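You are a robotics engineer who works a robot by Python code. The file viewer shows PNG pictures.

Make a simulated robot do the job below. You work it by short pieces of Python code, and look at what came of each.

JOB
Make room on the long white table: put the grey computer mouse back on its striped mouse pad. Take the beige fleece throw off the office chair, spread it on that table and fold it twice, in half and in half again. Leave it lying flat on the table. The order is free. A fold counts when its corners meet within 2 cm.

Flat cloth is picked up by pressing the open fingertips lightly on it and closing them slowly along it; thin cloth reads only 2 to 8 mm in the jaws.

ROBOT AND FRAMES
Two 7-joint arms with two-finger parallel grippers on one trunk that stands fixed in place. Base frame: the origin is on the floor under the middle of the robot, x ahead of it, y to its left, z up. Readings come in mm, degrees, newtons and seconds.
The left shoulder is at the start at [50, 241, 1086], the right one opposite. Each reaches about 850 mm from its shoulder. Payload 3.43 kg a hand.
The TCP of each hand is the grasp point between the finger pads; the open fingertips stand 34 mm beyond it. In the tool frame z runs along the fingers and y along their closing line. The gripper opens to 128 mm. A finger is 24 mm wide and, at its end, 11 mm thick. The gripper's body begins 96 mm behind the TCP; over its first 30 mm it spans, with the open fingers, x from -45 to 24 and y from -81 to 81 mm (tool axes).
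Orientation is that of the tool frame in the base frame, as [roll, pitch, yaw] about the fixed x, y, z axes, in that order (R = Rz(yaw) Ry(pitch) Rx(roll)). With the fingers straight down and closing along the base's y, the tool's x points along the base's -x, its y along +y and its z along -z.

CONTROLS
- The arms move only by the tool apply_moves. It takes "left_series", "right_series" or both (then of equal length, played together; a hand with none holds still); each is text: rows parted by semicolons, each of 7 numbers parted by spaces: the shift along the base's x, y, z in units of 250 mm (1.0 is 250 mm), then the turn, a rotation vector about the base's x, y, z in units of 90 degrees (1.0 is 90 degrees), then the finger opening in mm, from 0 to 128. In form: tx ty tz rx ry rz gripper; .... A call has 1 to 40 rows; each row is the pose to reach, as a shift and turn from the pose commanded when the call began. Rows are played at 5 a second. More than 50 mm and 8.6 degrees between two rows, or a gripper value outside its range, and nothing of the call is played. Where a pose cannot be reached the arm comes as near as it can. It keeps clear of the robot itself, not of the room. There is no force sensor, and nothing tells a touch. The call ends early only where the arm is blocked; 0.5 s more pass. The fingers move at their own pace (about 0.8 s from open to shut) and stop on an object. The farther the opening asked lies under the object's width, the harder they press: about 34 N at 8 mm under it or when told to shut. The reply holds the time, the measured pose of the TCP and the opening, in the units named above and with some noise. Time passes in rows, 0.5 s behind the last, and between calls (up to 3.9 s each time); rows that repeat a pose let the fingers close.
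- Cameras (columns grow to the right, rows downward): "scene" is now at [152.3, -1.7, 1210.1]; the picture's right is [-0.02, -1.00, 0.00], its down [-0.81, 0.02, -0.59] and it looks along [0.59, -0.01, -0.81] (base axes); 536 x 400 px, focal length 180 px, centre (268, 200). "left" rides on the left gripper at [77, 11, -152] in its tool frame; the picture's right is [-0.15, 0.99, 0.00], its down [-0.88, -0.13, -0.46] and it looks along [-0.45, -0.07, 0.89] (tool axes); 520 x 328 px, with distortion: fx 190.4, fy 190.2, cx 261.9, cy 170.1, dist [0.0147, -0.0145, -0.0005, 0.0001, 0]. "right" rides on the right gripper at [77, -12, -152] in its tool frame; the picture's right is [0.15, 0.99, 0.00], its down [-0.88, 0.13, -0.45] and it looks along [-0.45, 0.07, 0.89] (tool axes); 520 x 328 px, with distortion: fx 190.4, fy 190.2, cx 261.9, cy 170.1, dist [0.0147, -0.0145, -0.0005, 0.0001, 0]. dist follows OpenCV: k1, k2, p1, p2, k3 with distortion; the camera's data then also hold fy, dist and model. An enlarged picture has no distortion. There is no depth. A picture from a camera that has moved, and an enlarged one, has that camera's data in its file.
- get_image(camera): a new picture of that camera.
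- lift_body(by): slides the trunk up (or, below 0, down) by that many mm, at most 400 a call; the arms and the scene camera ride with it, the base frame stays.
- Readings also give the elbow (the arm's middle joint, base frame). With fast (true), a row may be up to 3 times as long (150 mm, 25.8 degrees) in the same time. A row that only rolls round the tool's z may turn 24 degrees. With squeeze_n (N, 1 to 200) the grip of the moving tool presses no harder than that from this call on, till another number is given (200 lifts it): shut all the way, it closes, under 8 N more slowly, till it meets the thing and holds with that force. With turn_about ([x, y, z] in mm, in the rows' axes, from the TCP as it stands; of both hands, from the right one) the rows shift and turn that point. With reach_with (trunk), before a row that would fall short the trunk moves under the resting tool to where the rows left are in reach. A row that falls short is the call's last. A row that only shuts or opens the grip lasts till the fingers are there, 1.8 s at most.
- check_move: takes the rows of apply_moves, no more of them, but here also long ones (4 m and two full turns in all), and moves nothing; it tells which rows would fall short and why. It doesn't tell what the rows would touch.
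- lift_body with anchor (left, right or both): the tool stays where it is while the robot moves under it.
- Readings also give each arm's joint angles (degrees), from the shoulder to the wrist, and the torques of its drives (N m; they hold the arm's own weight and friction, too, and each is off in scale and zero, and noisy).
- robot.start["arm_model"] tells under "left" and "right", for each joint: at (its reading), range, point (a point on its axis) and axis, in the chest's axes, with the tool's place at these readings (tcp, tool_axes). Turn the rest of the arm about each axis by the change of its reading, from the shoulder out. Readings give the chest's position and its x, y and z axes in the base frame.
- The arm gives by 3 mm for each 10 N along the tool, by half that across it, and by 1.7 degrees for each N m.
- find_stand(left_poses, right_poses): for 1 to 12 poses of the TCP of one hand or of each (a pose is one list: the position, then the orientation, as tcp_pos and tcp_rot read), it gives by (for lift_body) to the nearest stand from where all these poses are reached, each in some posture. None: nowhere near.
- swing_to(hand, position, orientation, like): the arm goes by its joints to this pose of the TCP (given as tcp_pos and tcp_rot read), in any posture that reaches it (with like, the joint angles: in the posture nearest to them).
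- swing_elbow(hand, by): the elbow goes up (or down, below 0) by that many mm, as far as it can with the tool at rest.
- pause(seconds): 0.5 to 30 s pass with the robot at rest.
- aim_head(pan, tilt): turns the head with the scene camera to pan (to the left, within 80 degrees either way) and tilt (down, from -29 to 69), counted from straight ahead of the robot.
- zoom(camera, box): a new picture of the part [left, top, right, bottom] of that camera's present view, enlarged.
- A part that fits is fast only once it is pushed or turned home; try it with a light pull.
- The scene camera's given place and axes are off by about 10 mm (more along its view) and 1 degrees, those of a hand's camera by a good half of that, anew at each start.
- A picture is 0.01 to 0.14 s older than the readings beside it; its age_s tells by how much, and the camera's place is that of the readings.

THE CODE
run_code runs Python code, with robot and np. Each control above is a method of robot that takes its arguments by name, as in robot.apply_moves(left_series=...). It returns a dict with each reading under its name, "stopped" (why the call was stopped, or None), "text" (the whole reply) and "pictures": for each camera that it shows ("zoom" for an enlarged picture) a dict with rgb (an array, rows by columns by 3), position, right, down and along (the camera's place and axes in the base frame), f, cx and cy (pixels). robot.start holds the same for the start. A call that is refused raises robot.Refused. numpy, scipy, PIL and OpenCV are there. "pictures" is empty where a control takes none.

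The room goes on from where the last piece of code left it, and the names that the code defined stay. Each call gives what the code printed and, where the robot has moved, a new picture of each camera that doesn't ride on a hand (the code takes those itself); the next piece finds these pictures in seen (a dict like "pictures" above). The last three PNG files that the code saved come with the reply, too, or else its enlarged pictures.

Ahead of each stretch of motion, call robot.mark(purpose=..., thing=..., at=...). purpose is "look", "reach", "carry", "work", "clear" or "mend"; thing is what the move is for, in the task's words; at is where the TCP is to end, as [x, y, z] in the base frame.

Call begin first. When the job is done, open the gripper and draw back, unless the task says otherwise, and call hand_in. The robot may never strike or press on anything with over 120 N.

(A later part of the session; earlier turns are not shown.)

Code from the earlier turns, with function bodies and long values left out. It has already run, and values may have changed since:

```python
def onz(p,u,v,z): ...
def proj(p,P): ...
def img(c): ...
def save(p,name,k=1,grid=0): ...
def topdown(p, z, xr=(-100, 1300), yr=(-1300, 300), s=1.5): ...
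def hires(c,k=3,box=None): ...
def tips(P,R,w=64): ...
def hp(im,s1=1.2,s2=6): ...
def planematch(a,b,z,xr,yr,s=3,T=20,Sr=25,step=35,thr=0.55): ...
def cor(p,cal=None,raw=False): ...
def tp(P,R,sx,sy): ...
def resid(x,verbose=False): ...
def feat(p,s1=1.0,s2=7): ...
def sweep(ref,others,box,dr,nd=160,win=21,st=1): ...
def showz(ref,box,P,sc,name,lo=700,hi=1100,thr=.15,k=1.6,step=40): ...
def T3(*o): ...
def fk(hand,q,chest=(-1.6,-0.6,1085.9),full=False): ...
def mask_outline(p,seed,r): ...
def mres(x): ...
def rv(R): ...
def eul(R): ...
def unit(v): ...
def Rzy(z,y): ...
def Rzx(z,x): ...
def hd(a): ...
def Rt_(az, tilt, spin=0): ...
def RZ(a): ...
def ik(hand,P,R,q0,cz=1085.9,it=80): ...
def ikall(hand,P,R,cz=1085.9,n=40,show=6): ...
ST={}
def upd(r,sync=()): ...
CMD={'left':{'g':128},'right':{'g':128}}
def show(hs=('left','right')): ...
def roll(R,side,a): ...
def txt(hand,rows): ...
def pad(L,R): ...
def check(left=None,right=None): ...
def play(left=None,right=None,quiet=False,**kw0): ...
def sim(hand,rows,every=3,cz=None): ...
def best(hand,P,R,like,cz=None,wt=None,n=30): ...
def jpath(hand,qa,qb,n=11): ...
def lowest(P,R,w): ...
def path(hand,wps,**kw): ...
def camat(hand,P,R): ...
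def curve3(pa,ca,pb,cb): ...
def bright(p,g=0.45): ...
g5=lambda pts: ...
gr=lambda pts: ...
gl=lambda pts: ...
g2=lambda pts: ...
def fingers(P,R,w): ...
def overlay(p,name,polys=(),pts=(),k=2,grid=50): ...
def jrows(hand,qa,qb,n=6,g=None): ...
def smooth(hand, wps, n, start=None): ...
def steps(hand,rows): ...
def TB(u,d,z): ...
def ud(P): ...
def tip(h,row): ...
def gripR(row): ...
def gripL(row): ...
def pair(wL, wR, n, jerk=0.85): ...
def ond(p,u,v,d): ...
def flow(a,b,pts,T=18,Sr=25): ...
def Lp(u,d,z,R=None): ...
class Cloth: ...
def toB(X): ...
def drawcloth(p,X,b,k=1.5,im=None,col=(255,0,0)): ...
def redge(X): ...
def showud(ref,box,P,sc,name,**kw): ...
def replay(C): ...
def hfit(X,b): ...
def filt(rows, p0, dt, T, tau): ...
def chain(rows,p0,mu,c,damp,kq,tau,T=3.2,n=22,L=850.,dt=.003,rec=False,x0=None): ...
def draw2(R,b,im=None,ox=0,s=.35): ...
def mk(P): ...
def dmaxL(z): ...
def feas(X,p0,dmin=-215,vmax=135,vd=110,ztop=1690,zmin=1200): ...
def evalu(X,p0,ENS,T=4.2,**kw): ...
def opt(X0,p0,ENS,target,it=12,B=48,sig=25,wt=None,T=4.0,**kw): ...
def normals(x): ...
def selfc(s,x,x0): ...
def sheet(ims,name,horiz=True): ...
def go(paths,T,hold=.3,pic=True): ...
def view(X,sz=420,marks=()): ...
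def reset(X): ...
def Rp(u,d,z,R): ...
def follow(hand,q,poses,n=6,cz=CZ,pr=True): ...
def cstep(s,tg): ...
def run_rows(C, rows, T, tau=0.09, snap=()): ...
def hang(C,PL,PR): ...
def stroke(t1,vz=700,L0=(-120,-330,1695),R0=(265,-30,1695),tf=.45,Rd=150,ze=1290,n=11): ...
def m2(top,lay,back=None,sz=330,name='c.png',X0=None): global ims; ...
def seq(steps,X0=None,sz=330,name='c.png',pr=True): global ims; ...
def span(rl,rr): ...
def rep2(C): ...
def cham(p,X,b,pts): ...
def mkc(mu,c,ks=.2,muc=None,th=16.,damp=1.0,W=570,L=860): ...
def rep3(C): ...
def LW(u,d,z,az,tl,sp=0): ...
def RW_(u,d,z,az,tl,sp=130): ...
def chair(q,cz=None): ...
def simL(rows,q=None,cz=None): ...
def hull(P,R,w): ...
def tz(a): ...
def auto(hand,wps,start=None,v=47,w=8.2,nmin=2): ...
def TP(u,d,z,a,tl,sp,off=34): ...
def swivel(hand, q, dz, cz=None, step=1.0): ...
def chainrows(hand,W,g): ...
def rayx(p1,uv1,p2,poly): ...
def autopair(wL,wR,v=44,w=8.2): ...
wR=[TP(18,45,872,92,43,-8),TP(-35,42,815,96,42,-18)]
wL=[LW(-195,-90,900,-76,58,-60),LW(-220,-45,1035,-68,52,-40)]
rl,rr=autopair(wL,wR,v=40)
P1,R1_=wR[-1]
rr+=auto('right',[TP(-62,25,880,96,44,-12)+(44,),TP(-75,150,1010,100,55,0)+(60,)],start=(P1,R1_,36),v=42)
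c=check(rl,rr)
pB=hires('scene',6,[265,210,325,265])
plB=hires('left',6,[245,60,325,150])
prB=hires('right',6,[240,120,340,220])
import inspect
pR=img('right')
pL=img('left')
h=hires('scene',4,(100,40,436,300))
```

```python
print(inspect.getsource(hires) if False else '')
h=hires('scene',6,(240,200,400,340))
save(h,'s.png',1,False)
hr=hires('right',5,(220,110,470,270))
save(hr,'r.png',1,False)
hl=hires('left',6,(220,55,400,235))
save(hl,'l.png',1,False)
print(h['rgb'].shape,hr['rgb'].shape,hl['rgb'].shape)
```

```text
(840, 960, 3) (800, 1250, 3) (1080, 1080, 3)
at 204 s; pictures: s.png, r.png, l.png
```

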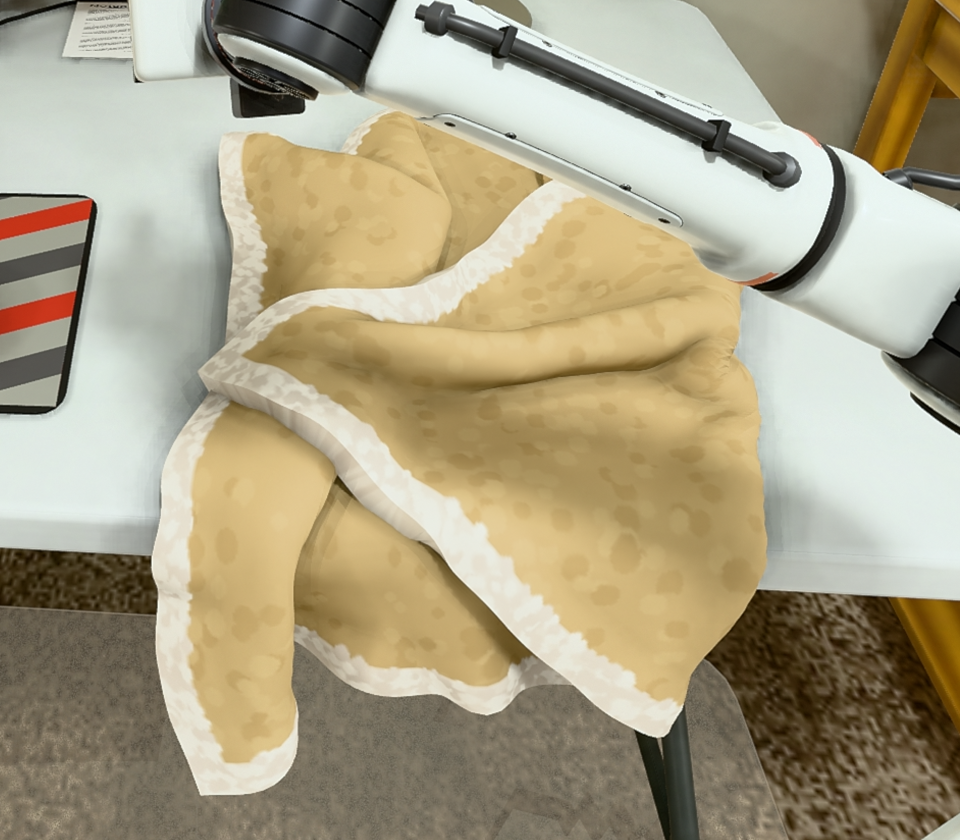

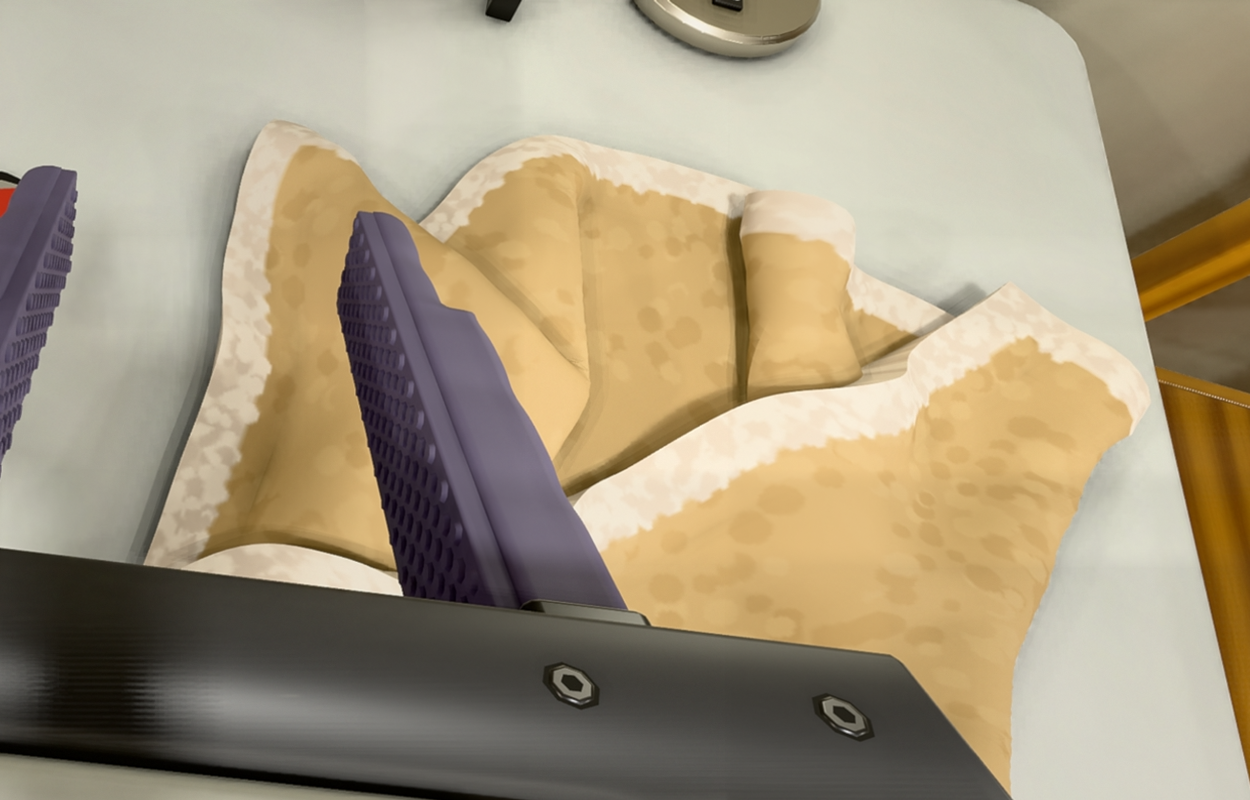

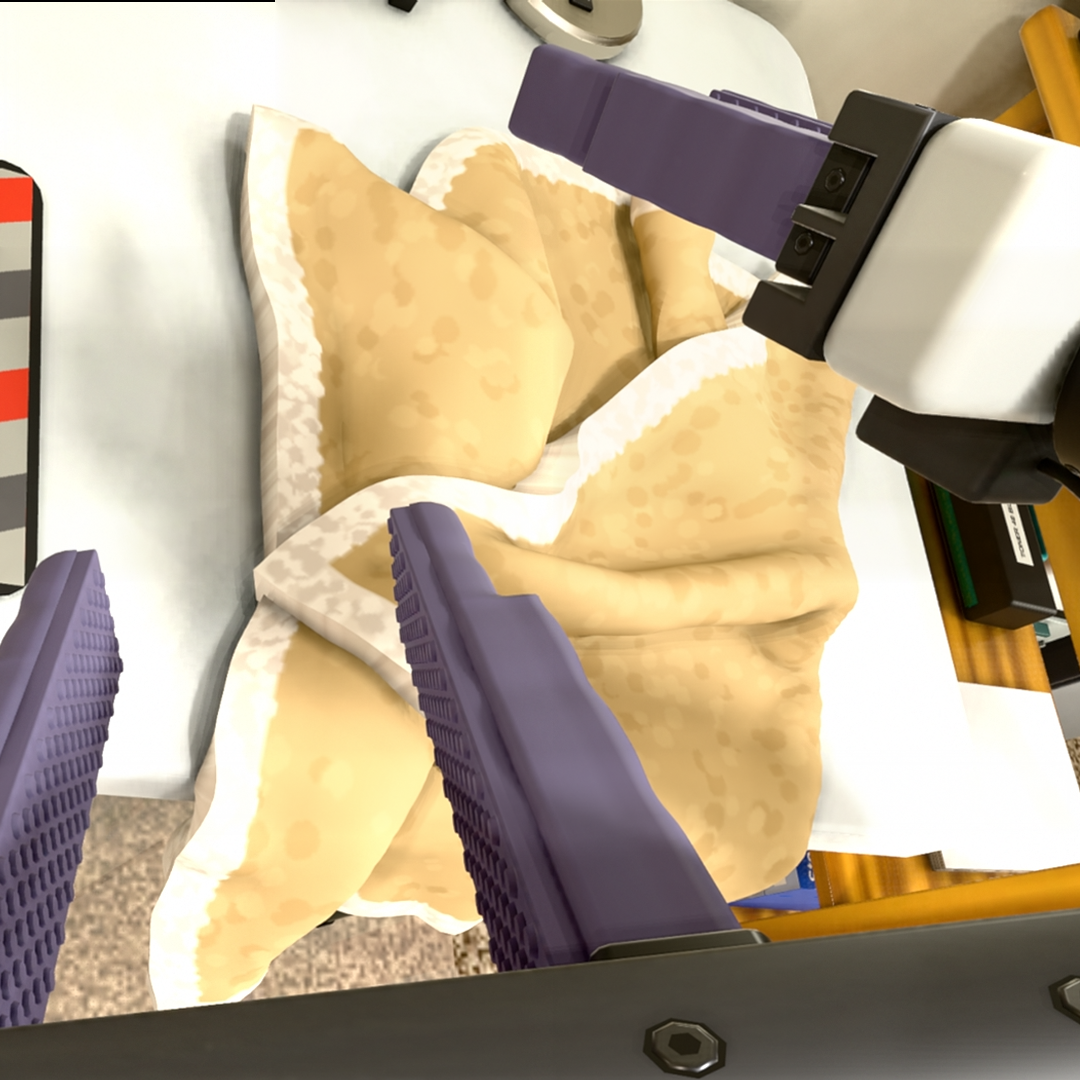

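```python
for p,c in ((h,'scene'),(hr,'right'),(hl,'left')): p['cam']=c
def tri(name,*o):
    P,e=T3(*o); print(name,np.round(ud(P)),np.round(e,1)); return P
tri('B',(h,222,134),(hr,272,122),(hl,254,106))
tri('B inner',(h,245,137),(hr,302,147),(hl,303,128))
tri('D',(h,199,372),(hl,256,568))
tri('pleat tip',(h,451,212),(hr,590,378),(hl,573,345))
tri('far bump',(h,398,113),(hr,568,156),(hl,500,143))
for nm,(u,v) in {'A1':(1008,284),'A2':(1145,385),'A3':(1132,433),'far1':(545,137),'far2':(745,192),'far3':(850,215),'far4':(950,316),'le1':(222,320),'le2':(150,560)}.items():
    print(nm,[np.round(ud(onz(cor(hr),u,v,z))) for z in (760,790,820)])
```

```text
Traceback (most recent call last):
  File "code154", line 3, in tri
    P,e=T3(*o); print(name,np.round(ud(P)),np.round(e,1)); return P
        ~~^^^^
  File "code13", line 5, in T3
    def T3(*o): return tri(*[(cor(p),u,v) for p,u,v in o])
                       ~~~^^^^^^^^^^^^^^^^^^^^^^^^^^^^^^^^
  File "code154", line 3, in tri
    P,e=T3(*o); print(name,np.round(ud(P)),np.round(e,1)); return P
        ~~^^^^
  File "code13", line 5, in T3
    def T3(*o): return tri(*[(cor(p),u,v) for p,u,v in o])
                       ~~~^^^^^^^^^^^^^^^^^^^^^^^^^^^^^^^^
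TypeError: tri() missing 1 required positional argument: 'name'
at 204 s; pictures: none, as the robot has not moved
```

```python
def tri(*obs):
    A=np.zeros((3,3)); b=np.zeros(3); rays=[]
    for p,u,v in obs:
        o=np.array(p['position'],float)
        d=np.array(onz(p,u,v,o[2]-100.0))-o
        d/=np.linalg.norm(d)
        M=np.eye(3)-np.outer(d,d); A+=M; b+=M@o; rays.append((o,M))
    P=np.linalg.solve(A,b)
    return P,np.array([np.linalg.norm(M@(P-o)) for o,M in rays])
def TT(name,*o):
    P,e=T3(*o); print(name,np.round(ud(P)),np.round(e,1)); return ud(P)
TT('B',(h,222,134),(hr,272,122),(hl,254,106))
TT('B inner',(h,245,137),(hr,302,147),(hl,303,128))
TT('D',(h,199,372),(hl,256,568))
TT('pleat tip',(h,451,212),(hr,590,378),(hl,573,345))
TT('far bump',(h,398,113),(hr,568,156),(hl,500,143))
for nm,(u,v) in {'A1':(1008,284),'A2':(1145,385),'A3':(1132,433),'far1':(545,137),'far2':(745,192),'far3':(850,215),'far4':(950,316),'le1':(222,320),'le2':(150,560)}.items():
    print(nm,[np.round(ud(onz(cor(hr),u,v,z))) for z in (760,790,820)])
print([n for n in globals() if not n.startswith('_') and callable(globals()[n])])
```

```text
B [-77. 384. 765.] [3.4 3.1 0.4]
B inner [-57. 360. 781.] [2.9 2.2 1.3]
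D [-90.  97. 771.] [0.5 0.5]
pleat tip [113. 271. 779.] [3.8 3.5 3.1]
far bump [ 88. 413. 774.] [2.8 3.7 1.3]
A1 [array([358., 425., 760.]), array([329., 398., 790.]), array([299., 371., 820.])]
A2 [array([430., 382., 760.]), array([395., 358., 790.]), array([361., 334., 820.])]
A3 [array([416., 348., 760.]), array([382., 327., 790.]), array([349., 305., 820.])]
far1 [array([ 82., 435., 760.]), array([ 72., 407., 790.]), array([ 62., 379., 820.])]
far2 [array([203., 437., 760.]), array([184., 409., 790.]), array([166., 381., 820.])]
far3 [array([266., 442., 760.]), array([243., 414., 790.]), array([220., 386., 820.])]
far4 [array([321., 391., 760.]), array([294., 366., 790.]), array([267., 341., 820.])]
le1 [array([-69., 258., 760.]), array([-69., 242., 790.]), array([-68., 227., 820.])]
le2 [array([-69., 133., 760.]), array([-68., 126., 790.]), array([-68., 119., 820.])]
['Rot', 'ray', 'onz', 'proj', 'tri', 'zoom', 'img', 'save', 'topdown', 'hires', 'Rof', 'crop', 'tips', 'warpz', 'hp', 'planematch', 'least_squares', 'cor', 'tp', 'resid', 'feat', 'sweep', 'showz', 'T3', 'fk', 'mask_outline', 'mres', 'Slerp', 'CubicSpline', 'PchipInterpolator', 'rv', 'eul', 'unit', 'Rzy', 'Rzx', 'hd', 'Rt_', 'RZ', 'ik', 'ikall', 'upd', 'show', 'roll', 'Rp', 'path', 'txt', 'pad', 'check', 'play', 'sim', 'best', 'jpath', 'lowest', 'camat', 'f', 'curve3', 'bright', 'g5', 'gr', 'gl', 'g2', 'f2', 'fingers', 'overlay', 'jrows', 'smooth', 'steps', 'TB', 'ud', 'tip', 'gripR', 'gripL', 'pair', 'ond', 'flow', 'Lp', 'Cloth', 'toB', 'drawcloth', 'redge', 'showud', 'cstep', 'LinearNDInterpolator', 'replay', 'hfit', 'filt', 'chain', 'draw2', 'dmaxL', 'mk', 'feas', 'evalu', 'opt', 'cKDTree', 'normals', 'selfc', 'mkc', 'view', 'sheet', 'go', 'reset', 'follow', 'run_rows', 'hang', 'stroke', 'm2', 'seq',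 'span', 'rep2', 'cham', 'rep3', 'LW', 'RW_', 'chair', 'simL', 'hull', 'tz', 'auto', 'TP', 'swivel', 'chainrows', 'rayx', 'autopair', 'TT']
at 204 s; pictures: none, as the robot has not moved
```

```python
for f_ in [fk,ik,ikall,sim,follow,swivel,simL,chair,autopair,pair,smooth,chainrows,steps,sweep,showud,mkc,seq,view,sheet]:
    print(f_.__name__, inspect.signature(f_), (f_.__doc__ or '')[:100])
P,R=TP(-55,355,752,105,52,0); print(P,R)
try:
    print(robot.find_stand(right_poses=[list(P)+list(eul(R))])['text'])
except Exception as e: print(e)
r_=follow('right',ST['right']['q'],[(ST['right']['P'],ST['right']['R']),(P,R)],8,1020)
print(r_)
```

```text
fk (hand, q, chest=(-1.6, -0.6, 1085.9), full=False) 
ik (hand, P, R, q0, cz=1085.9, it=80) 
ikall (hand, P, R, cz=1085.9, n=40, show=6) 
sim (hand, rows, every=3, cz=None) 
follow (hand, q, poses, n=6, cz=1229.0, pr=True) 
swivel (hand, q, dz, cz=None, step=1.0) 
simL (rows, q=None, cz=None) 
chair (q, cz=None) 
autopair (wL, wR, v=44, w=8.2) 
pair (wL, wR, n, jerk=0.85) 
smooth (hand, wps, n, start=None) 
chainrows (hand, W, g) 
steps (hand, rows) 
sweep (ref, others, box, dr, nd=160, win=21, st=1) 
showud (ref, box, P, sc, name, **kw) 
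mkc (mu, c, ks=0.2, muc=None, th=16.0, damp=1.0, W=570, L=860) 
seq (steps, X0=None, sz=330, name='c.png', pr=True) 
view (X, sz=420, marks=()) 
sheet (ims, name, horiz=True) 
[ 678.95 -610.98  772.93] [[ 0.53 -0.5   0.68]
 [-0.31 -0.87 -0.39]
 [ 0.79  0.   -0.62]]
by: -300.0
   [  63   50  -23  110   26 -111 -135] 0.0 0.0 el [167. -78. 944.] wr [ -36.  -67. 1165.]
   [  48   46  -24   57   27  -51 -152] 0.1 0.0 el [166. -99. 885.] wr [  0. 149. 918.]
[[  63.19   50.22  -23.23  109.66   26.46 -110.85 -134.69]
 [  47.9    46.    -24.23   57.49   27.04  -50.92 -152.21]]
at 204 s; pictures: scene
```

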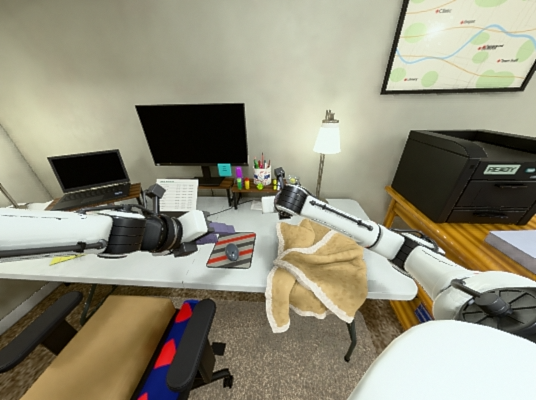

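```python
import io,contextlib
def reach_tab(cz,tl,ang,z=755,q0=None):
    q=np.array([47.9,46,-24,57,27,-51,-152.]) if q0 is None else q0
    S=np.array([135,-377.])
    last=None
    for r in range(740,900,5):
        u=S[0]+r*np.cos(np.radians(ang)); d=S[1]+r*np.sin(np.radians(ang))
        P,R=TP(u,d,z,ang,tl,0)
        out=ik('right',P,R,q,cz)
        q_,e1,e2=out[0],out[1],out[2]
        if e1>1 or e2>0.5 or q_[3]<18: break
        q=q_; last=(r,round(u),round(d),np.round(q))
    return last
print(ik('right',P,R,np.array([47.9,46,-24,57,27,-51,-152.]),1020))
for cz in (1000,1030,1060,1090):
    for tl in (45,55,62):
        print(cz,tl,reach_tab(cz,tl,110))
print([ (j['range']) for j in robot.start['arm_model']['right']['joints']] if 'joints' in robot.start['arm_model']['right'] else robot.start['arm_model']['right'])
```

```text
(array([  47.89,   45.96,  -24.14,   57.46,   27.01,  -50.94, -152.27]), np.float64(0.01790470189750706), np.float64(0.0007516376608988418))
1000 45 (795, -137, 370, array([  75.,   30.,  -29.,   20.,   30.,  -48., -172.]))
1000 55 (820, -145, 394, array([  70.,   30.,  -29.,   21.,   28.,  -36., -168.]))
1000 62 (830, -149, 403, array([  66.,   31.,  -30.,   24.,   24.,  -27., -162.]))
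1030 45 (790, -135, 365, array([  71.,   30.,  -29.,   22.,   31.,  -46., -170.]))
1030 55 (815, -144, 389, array([  68.,   30.,  -29.,   21.,   28.,  -33., -167.]))
1030 62 (825, -147, 398, array([  64.,   30.,  -31.,   22.,   23.,  -23., -161.]))
1060 45 (785, -133, 361, array([  68.,   30.,  -29.,   22.,   31.,  -44., -169.]))
1060 55 (805, -140, 379, array([  62.,   31.,  -30.,   25.,   27.,  -31., -163.]))
1060 62 (815, -144, 389, array([  60.,   30.,  -31.,   24.,   21.,  -21., -156.]))
1090 45 (780, -132, 356, array([  65.,   29.,  -29.,   20.,   31.,  -40., -170.]))
1090 55 (800, -139, 375, array([  62.,   29.,  -30.,   20.,   27.,  -26., -164.]))
1090 62 (805, -140, 379, array([  57.,   30.,  -31.,   24.,   17.,  -19., -152.]))
{'at': [-15.65, 142.4, 50.1, 88.24, 142.23, -107.46, 38.2], 'range': [[-66.0, 170.0], [-23.0, 147.0], [-147.0, 147.0], [2.0, 144.0], [-164.0, 164.0], [-115.0, 115.0], [-172.0, 172.0]], 'point': [[50.0, -176.7, 0.0], [50.0, -241.1, 0.0], [69.9, -297.9, 71.0], [131.2, -418.1, 242.1], [207.0, -374.2, 286.0], [360.0, -254.1, 347.4], [360.1, -254.0, 292.4]], 'axis': [[0.0, -1.0, 0.0], [-0.9629, 0.0, 0.2698], [0.2138, -0.6101, 0.7629], [-0.6331, 0.5082, 0.5838], [0.7502, 0.5888, 0.301], [0.6173, -0.7867, 0.0003], [0.0009, 0.0003, -1.0]], 'slides': [False, False, False, False, False, False, False], 'tcp': [360.2, -254.0, 111.4], 'tool_axes': [[-1.0, 0.0014, -0.0009], [0.0014, 1.0, 0.0003], [0.0009, 0.0003, -1.0]]}
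at 204 s; pictures: none, as the robot has not moved
```

```python
DZ=187
Ph,Rh=TP(-55,345,752+DZ+60,105,52,0)
rows=auto('right',[(Ph,Rh,70)])
print(len(rows)); r=check(right=rows); print(r['text'])
sim('right',rows,every=2,cz=ST['cz'])
qq=follow('right',ST['right']['q'],[(Ph,Rh)],8,ST['cz'])[-1]
for dz in (40,80,120):
    print(dz,swivel('right',qq,dz,ST['cz']))
print(chair(ST['left']['q'],1020))
```

```text
8
check 8 : every row is in reach
every row is in reach
0 [ 552. -454. 1029.] [  30.   56.  -23.  115.   16.  -88. -119.] 0.1 0.0 [ 155. -493. 1059.]
2 [ 583. -493. 1027.] [  33.   56.  -22.  105.   20.  -80. -125.] 0.0 0.0 [ 161. -495. 1066.]
4 [ 637. -561. 1023.] [  42.   53.  -23.   83.   26.  -67. -139.] 0.1 0.0 [ 190. -486. 1077.]
6 [ 668. -599. 1020.] [  50.   50.  -25.   67.   29.  -60. -150.] 0.0 0.0 [ 218. -474. 1089.]
7 [ 672. -604. 1020.] [  51.   50.  -25.   65.   29.  -60. -151.] 0.1 0.0 [ 222. -472. 1091.]
   [  51   49  -25   65   29  -60 -152] 0.0 0.0 el [ 177.  -92. 1091.] wr [   0.  139. 1165.]
40 [  61.52   57.51  -49.41   64.75   39.85  -53.71 -141.35]
80 [  76.66   61.46  -76.42   64.75   48.37  -47.52 -133.1 ]
120 [  94.06   61.34 -105.17   64.74   56.24  -40.72 -125.58]
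195
at 204 s; pictures: scene
```

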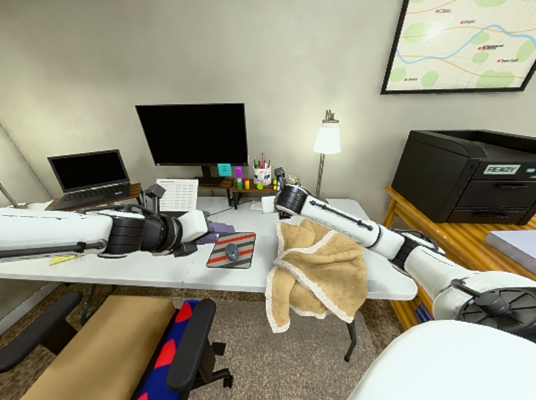

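```python
Pg,Rg=TP(-55,355,752,105,52,0)
robot.mark(purpose='reach',thing='beige fleece throw',at=[float(x) for x in Pg])
r=play(right=rows)
r=robot.lift_body(by=-DZ); upd(r,('left','right')); print(r['stopped']); show()
hr=hires('right',4,(130,40,400,250)); hr['cam']='right'; save(hr,'r.png',1,False)
h=hires('scene',6,(240,150,420,320)); h['cam']='scene'; save(h,'s.png',1,False)
hl=hires('left',5,(200,20,440,230)); hl['cam']='left'; save(hl,'l.png',1,False)
```

```text
right [ 672.4 -604.5 1020.7] [180.  -51.8 -30.1] w 70.7 q [  52.   50.  -26.   65.   30.  -60. -151.] el [ 222. -475. 1092.]
chest 1206.6 t 206.0
None
left [ 526.5 -199.1  872.4] [140.6 -36.9 -14.1] w 50.0 q [ 127.  -13. -142.   82.   58.   12.  -56.] el [ 300.  160. 1190.]
right [ 672.3 -603.2  834.5] [179.8 -51.9 -30. ] w 70.7 q [  51.   49.  -24.   65.   29.  -60. -152.] el [ 224. -472.  903.]
chest 1021.6 t 208.9
at 209 s; pictures: scene, r.png, s.png, l.png
```

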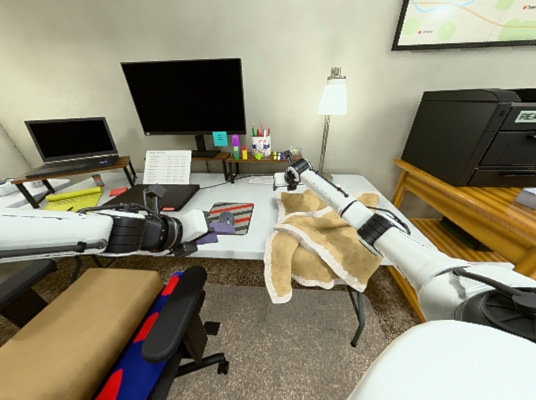

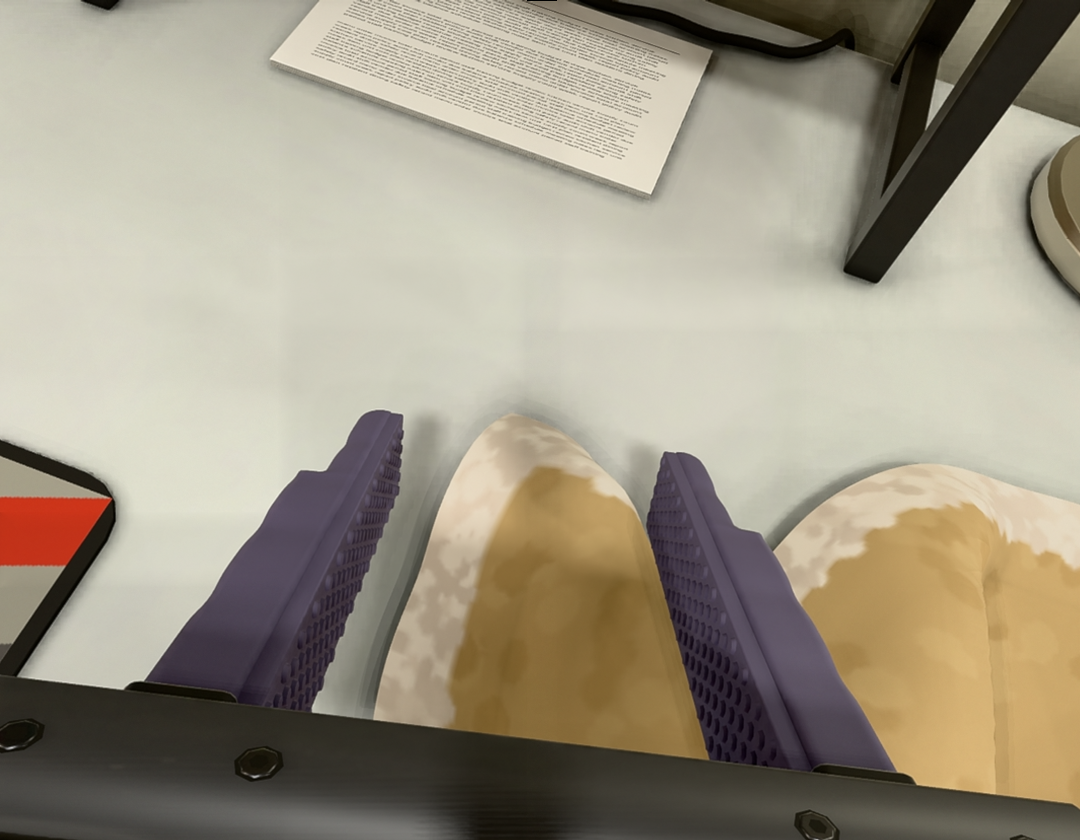

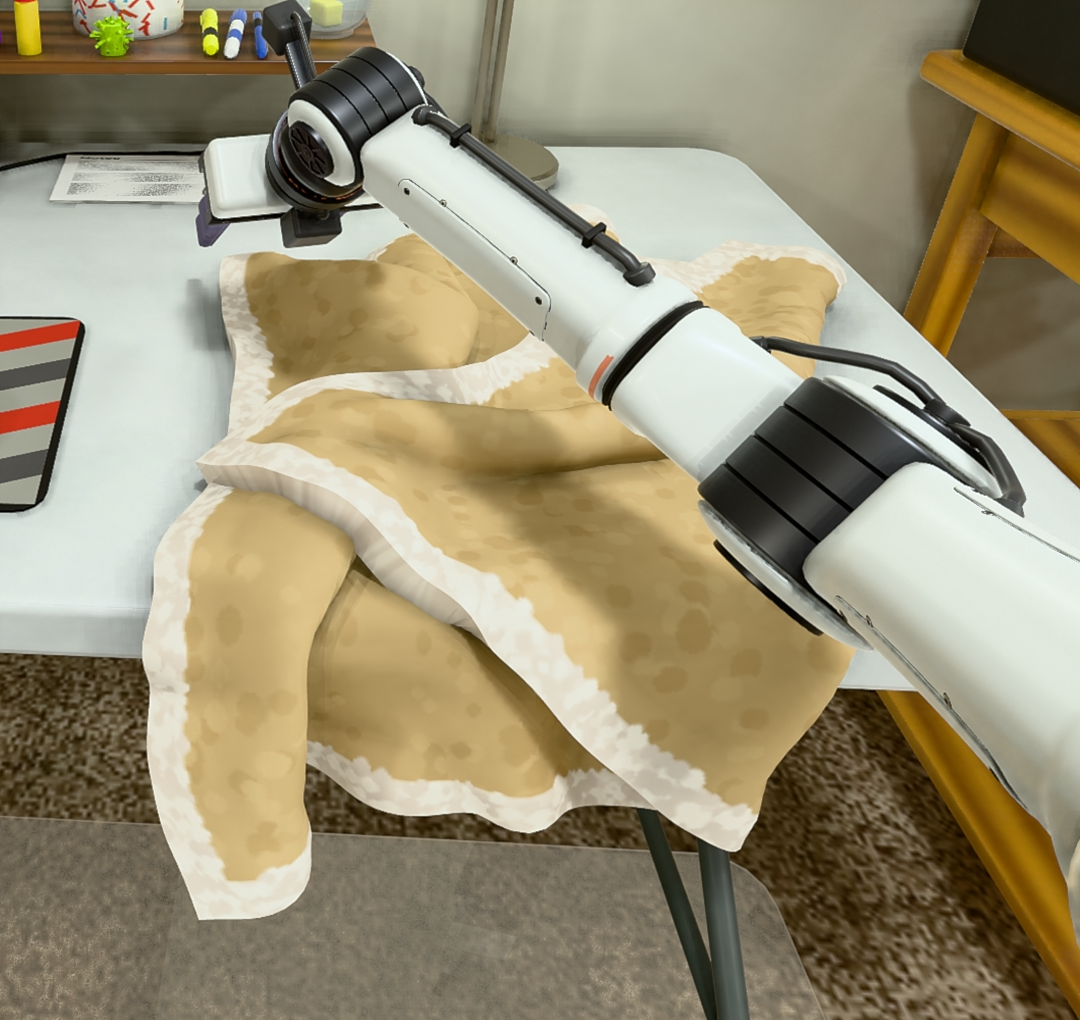

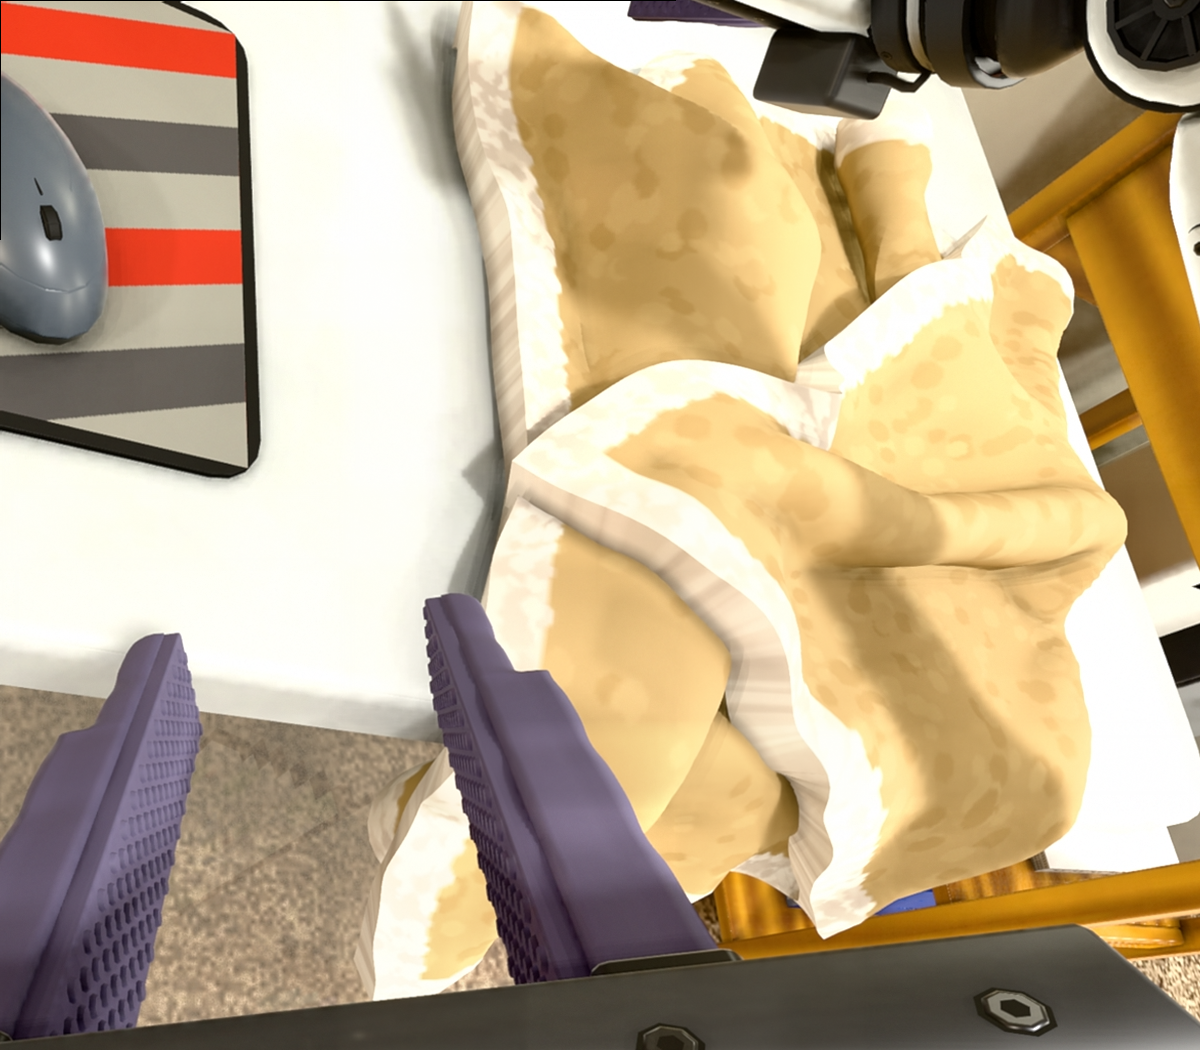

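```python
hl2=hires('left',6,(250,0,400,100)); hl2['cam']='left'; save(hl2,'l.png',1,False)
Pg,Rg=TP(-52,358,753,105,52,0)
print(hull(Pg,Rg,76))
fg=fingers(Pg,Rg,76); print(type(fg),len(fg))
overlay(hr,'r.png',fg,(),1,0)
overlay(h,'s.png',fg,(),1,0)
TT('B',(h,222,257),(hr,513,415))
TT('Binner',(h,247,256),(hr,545,467))
```

```text
[[ -97.42  338.18  743.54]
 [  -2.76  363.55  743.54]
 [-101.24  352.45  762.46]
 [  -6.58  377.82  762.46]
 [ -96.56  211.32  797.58]
 [ -83.5   162.61  836.98]
 [  59.92  253.25  797.58]
 [  72.98  204.54  836.98]
 [-107.55  252.36  851.95]
 [ -94.5   203.64  891.35]
 [  48.93  294.29  851.95]
 [  61.98  245.57  891.35]
 [ -58.86  248.37  910.48]
 [ -47.64  206.51  944.35]
 [   8.75  266.49  910.48]
 [  19.97  224.63  944.35]
 [ -66.03  275.14  945.94]
 [ -54.81  233.27  979.81]
 [   1.58  293.25  945.94]
 [  12.8   251.39  979.81]
 [ -28.45   96.24  860.13]
 [  58.48  119.53  860.13]
 [ -47.57  167.6   954.69]
 [  39.36  190.89  954.69]]
<class 'list'> 2
B [-77. 393. 759.] [4.9 4.9]
Binner [-56. 368. 774.] [3.9 3.9]
at 209 s; pictures: l.png, r.png, s.png
```

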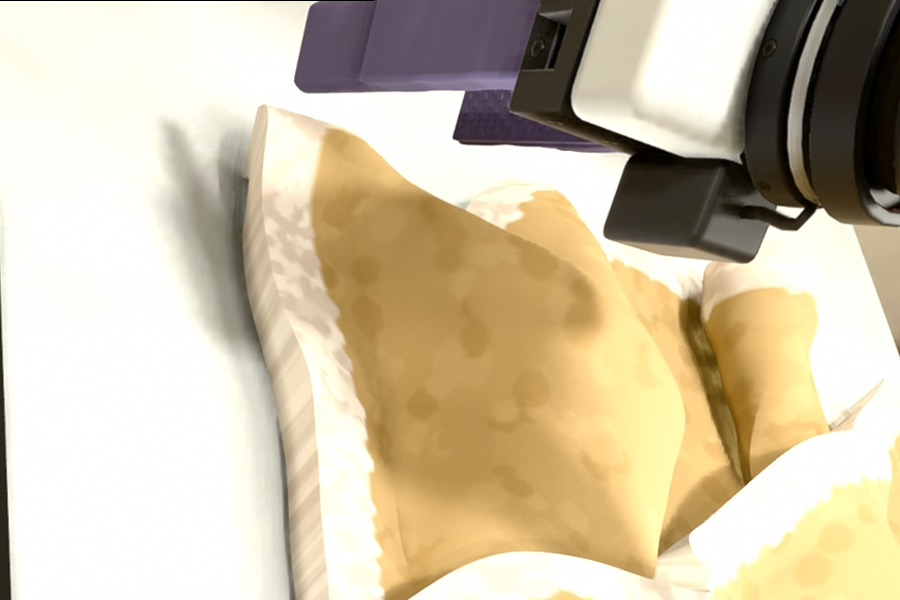

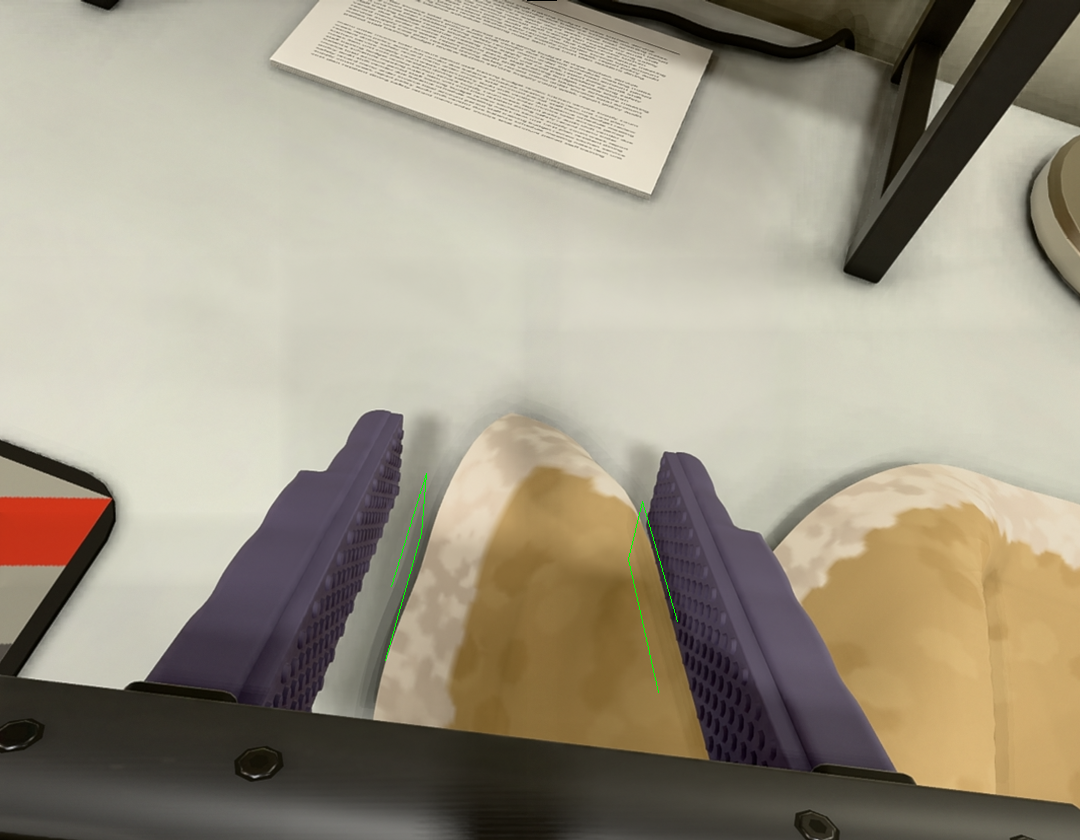

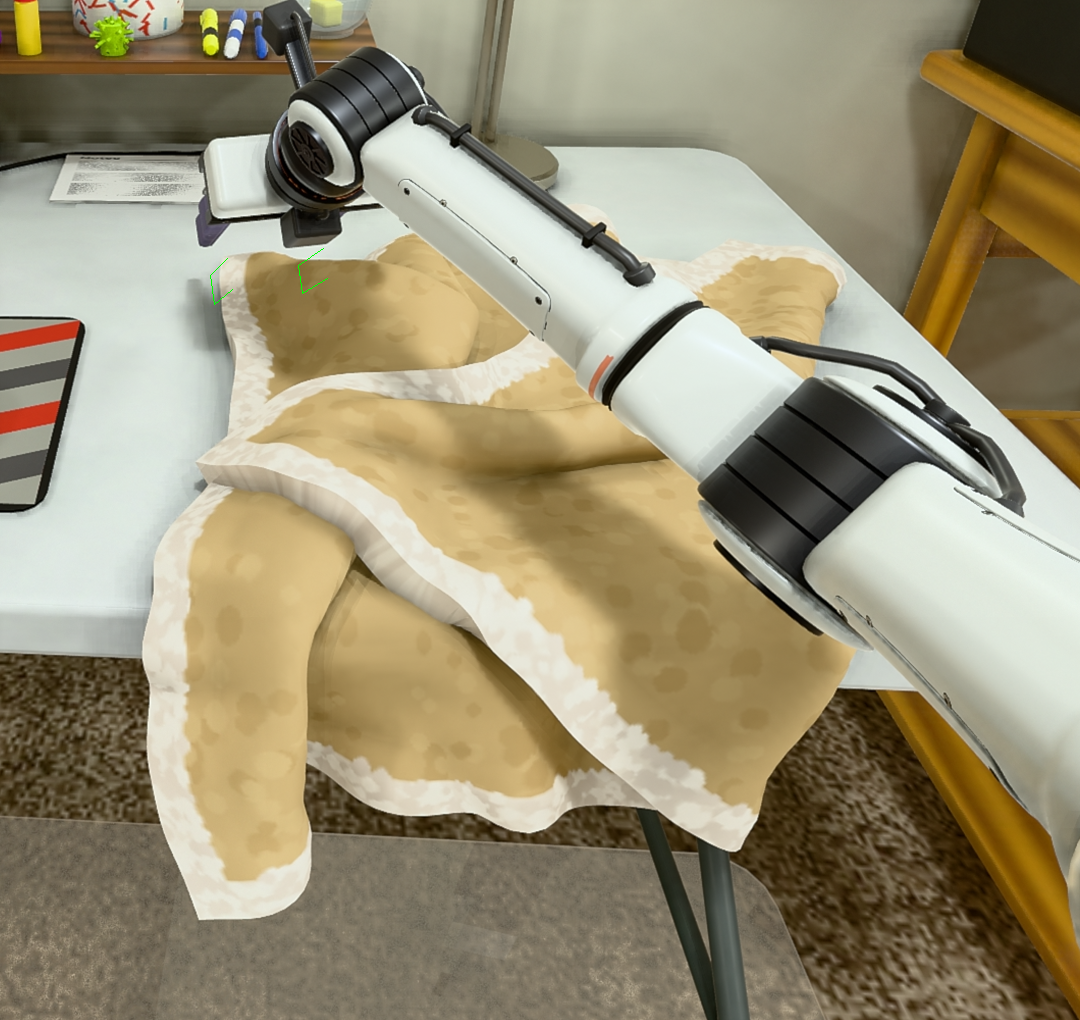

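```python
Pg,Rg=TP(-54,362,753,105,52,0)
robot.mark(purpose='reach',thing='beige fleece throw',at=[float(x) for x in Pg])
rows=auto('right',[(Pg,Rg,76)],v=25,nmin=4)
print(type(rows),rows[-1])
def closing(P,R,g0,g1=0,n=7,hold=2):
    return [(P,R,float(g)) for g in np.linspace(g0,g1,n+1)[1:]]+[(P,R,float(g1))]*hold
print(len(rows))
```

```text
<class 'list'> (array([ 683.2 , -616.64,  773.93]), array([[ 0.53, -0.5 ,  0.68],
       [-0.31, -0.87, -0.39],
       [ 0.79,  0.  , -0.62]]), np.float64(76.0))
4
at 209 s; pictures: none, as the robot has not moved
```

```python
r=play(right=rows+closing(Pg,Rg,76))
hr=hires('right',4,(130,40,400,250)); hr['cam']='right'; save(hr,'r.png',1,False)
hl2=hires('left',6,(250,0,400,100)); hl2['cam']='left'; save(hl2,'l.png',1,False)
print(ud(ST['right']['P']+34*ST['right']['R'][:,2]))
```

```text
right [ 683.5 -616.9  775.8] [-179.8  -52.3  -30.3] w 19.7 q [  49.   46.  -26.   55.   28.  -50. -153.] el [ 228. -458.  892.]
chest 1021.6 t 218.3
[-54.03 362.51 755.01]
at 218 s; pictures: scene, r.png, l.png
```

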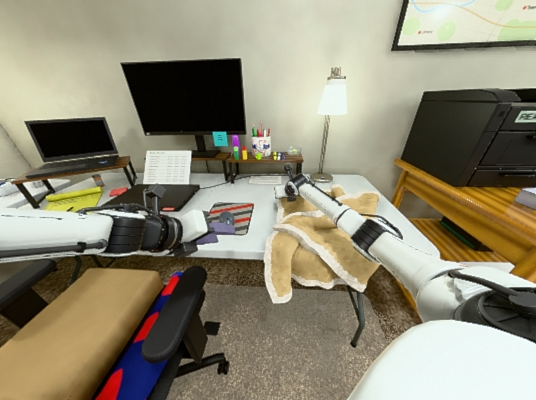

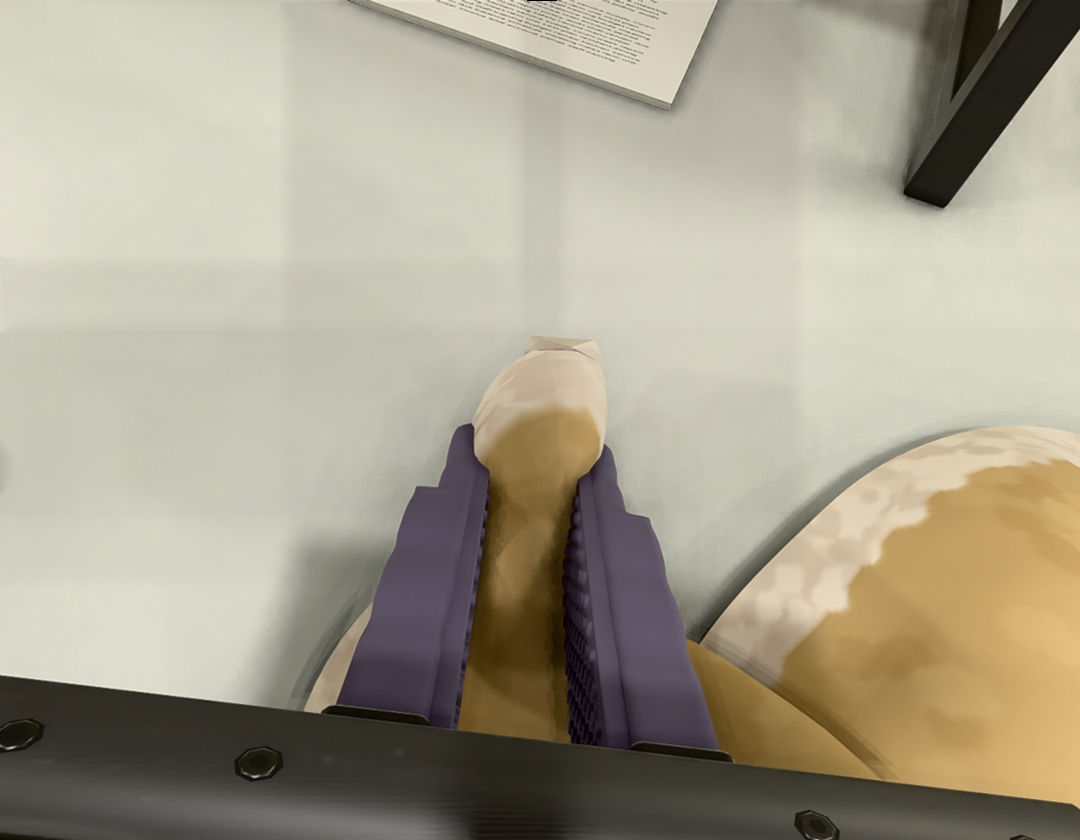

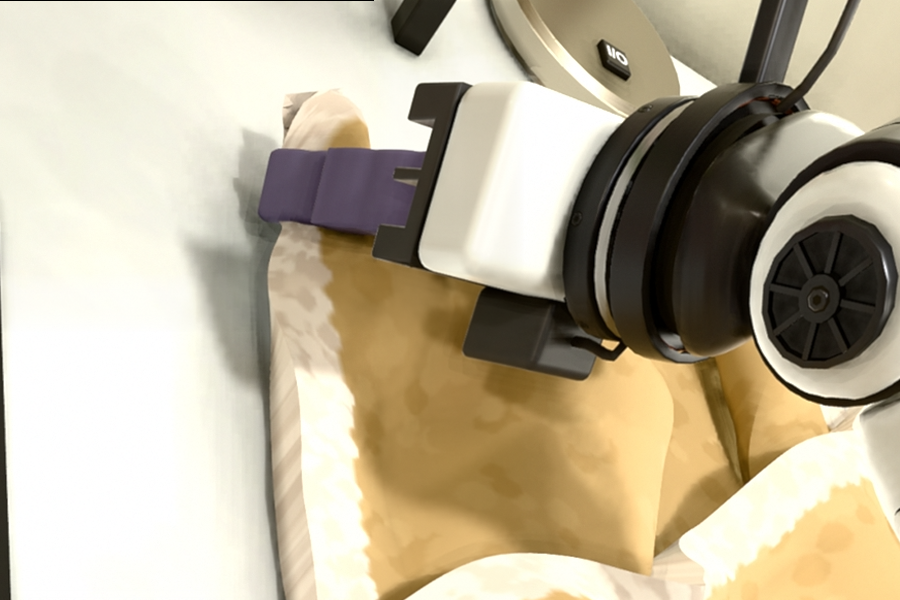

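```python
W1=TP(-70,366,820,106,55,0); W2=TP(-150,385,885,111,62,0)
rows=auto('right',[(*W1,0),(*W2,0)],v=30)
r=check(right=rows); print(r['text'][-200:]); sim('right',rows,every=3,cz=ST['cz'])
if 'every row' in r['text']:
    robot.mark(purpose='work',thing='beige fleece throw',at=[float(x) for x in W2[0]])
    r=play(right=rows)
    hr=hires('right',3,(100,40,460,260)); hr['cam']='right'; save(hr,'r.png',1,False)
    h=hires('scene',6,(220,150,400,320)); h['cam']='scene'; save(h,'s.png',1,False)
    hl=hires('left',4,(200,0,460,230)); hl['cam']='left'; save(hl,'l.png',1,False)
```

```text
check 11 : every row is in reach
every row is in reach
0 [ 683. -617.  777.] [  50.   46.  -26.   55.   28.  -50. -153.] 0.0 0.0 [ 230. -459.  893.]
3 [ 689. -613.  818.] [  53.   47.  -26.   58.   28.  -53. -154.] 0.0 0.0 [ 233. -462.  903.]
6 [ 729. -587.  881.] [  61.   43.  -27.   54.   27.  -51. -157.] 0.0 0.0 [ 261. -446.  924.]
9 [ 761. -568.  900.] [  67.   38.  -29.   47.   25.  -47. -160.] 0.0 0.0 [ 285. -426.  939.]
10 [ 763. -566.  901.] [  67.   38.  -29.   46.   25.  -47. -160.] 0.0 0.0 [ 287. -424.  940.]
right [ 762.6 -566.7  899.5] [179.8 -62.1 -23.8] w 18.6 q [  67.   39.  -30.   47.   25.  -47. -159.] el [ 286. -427.  938.]
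chest 1021.6 t 220.8
at 221 s; pictures: scene, r.png, s.png, l.png
```

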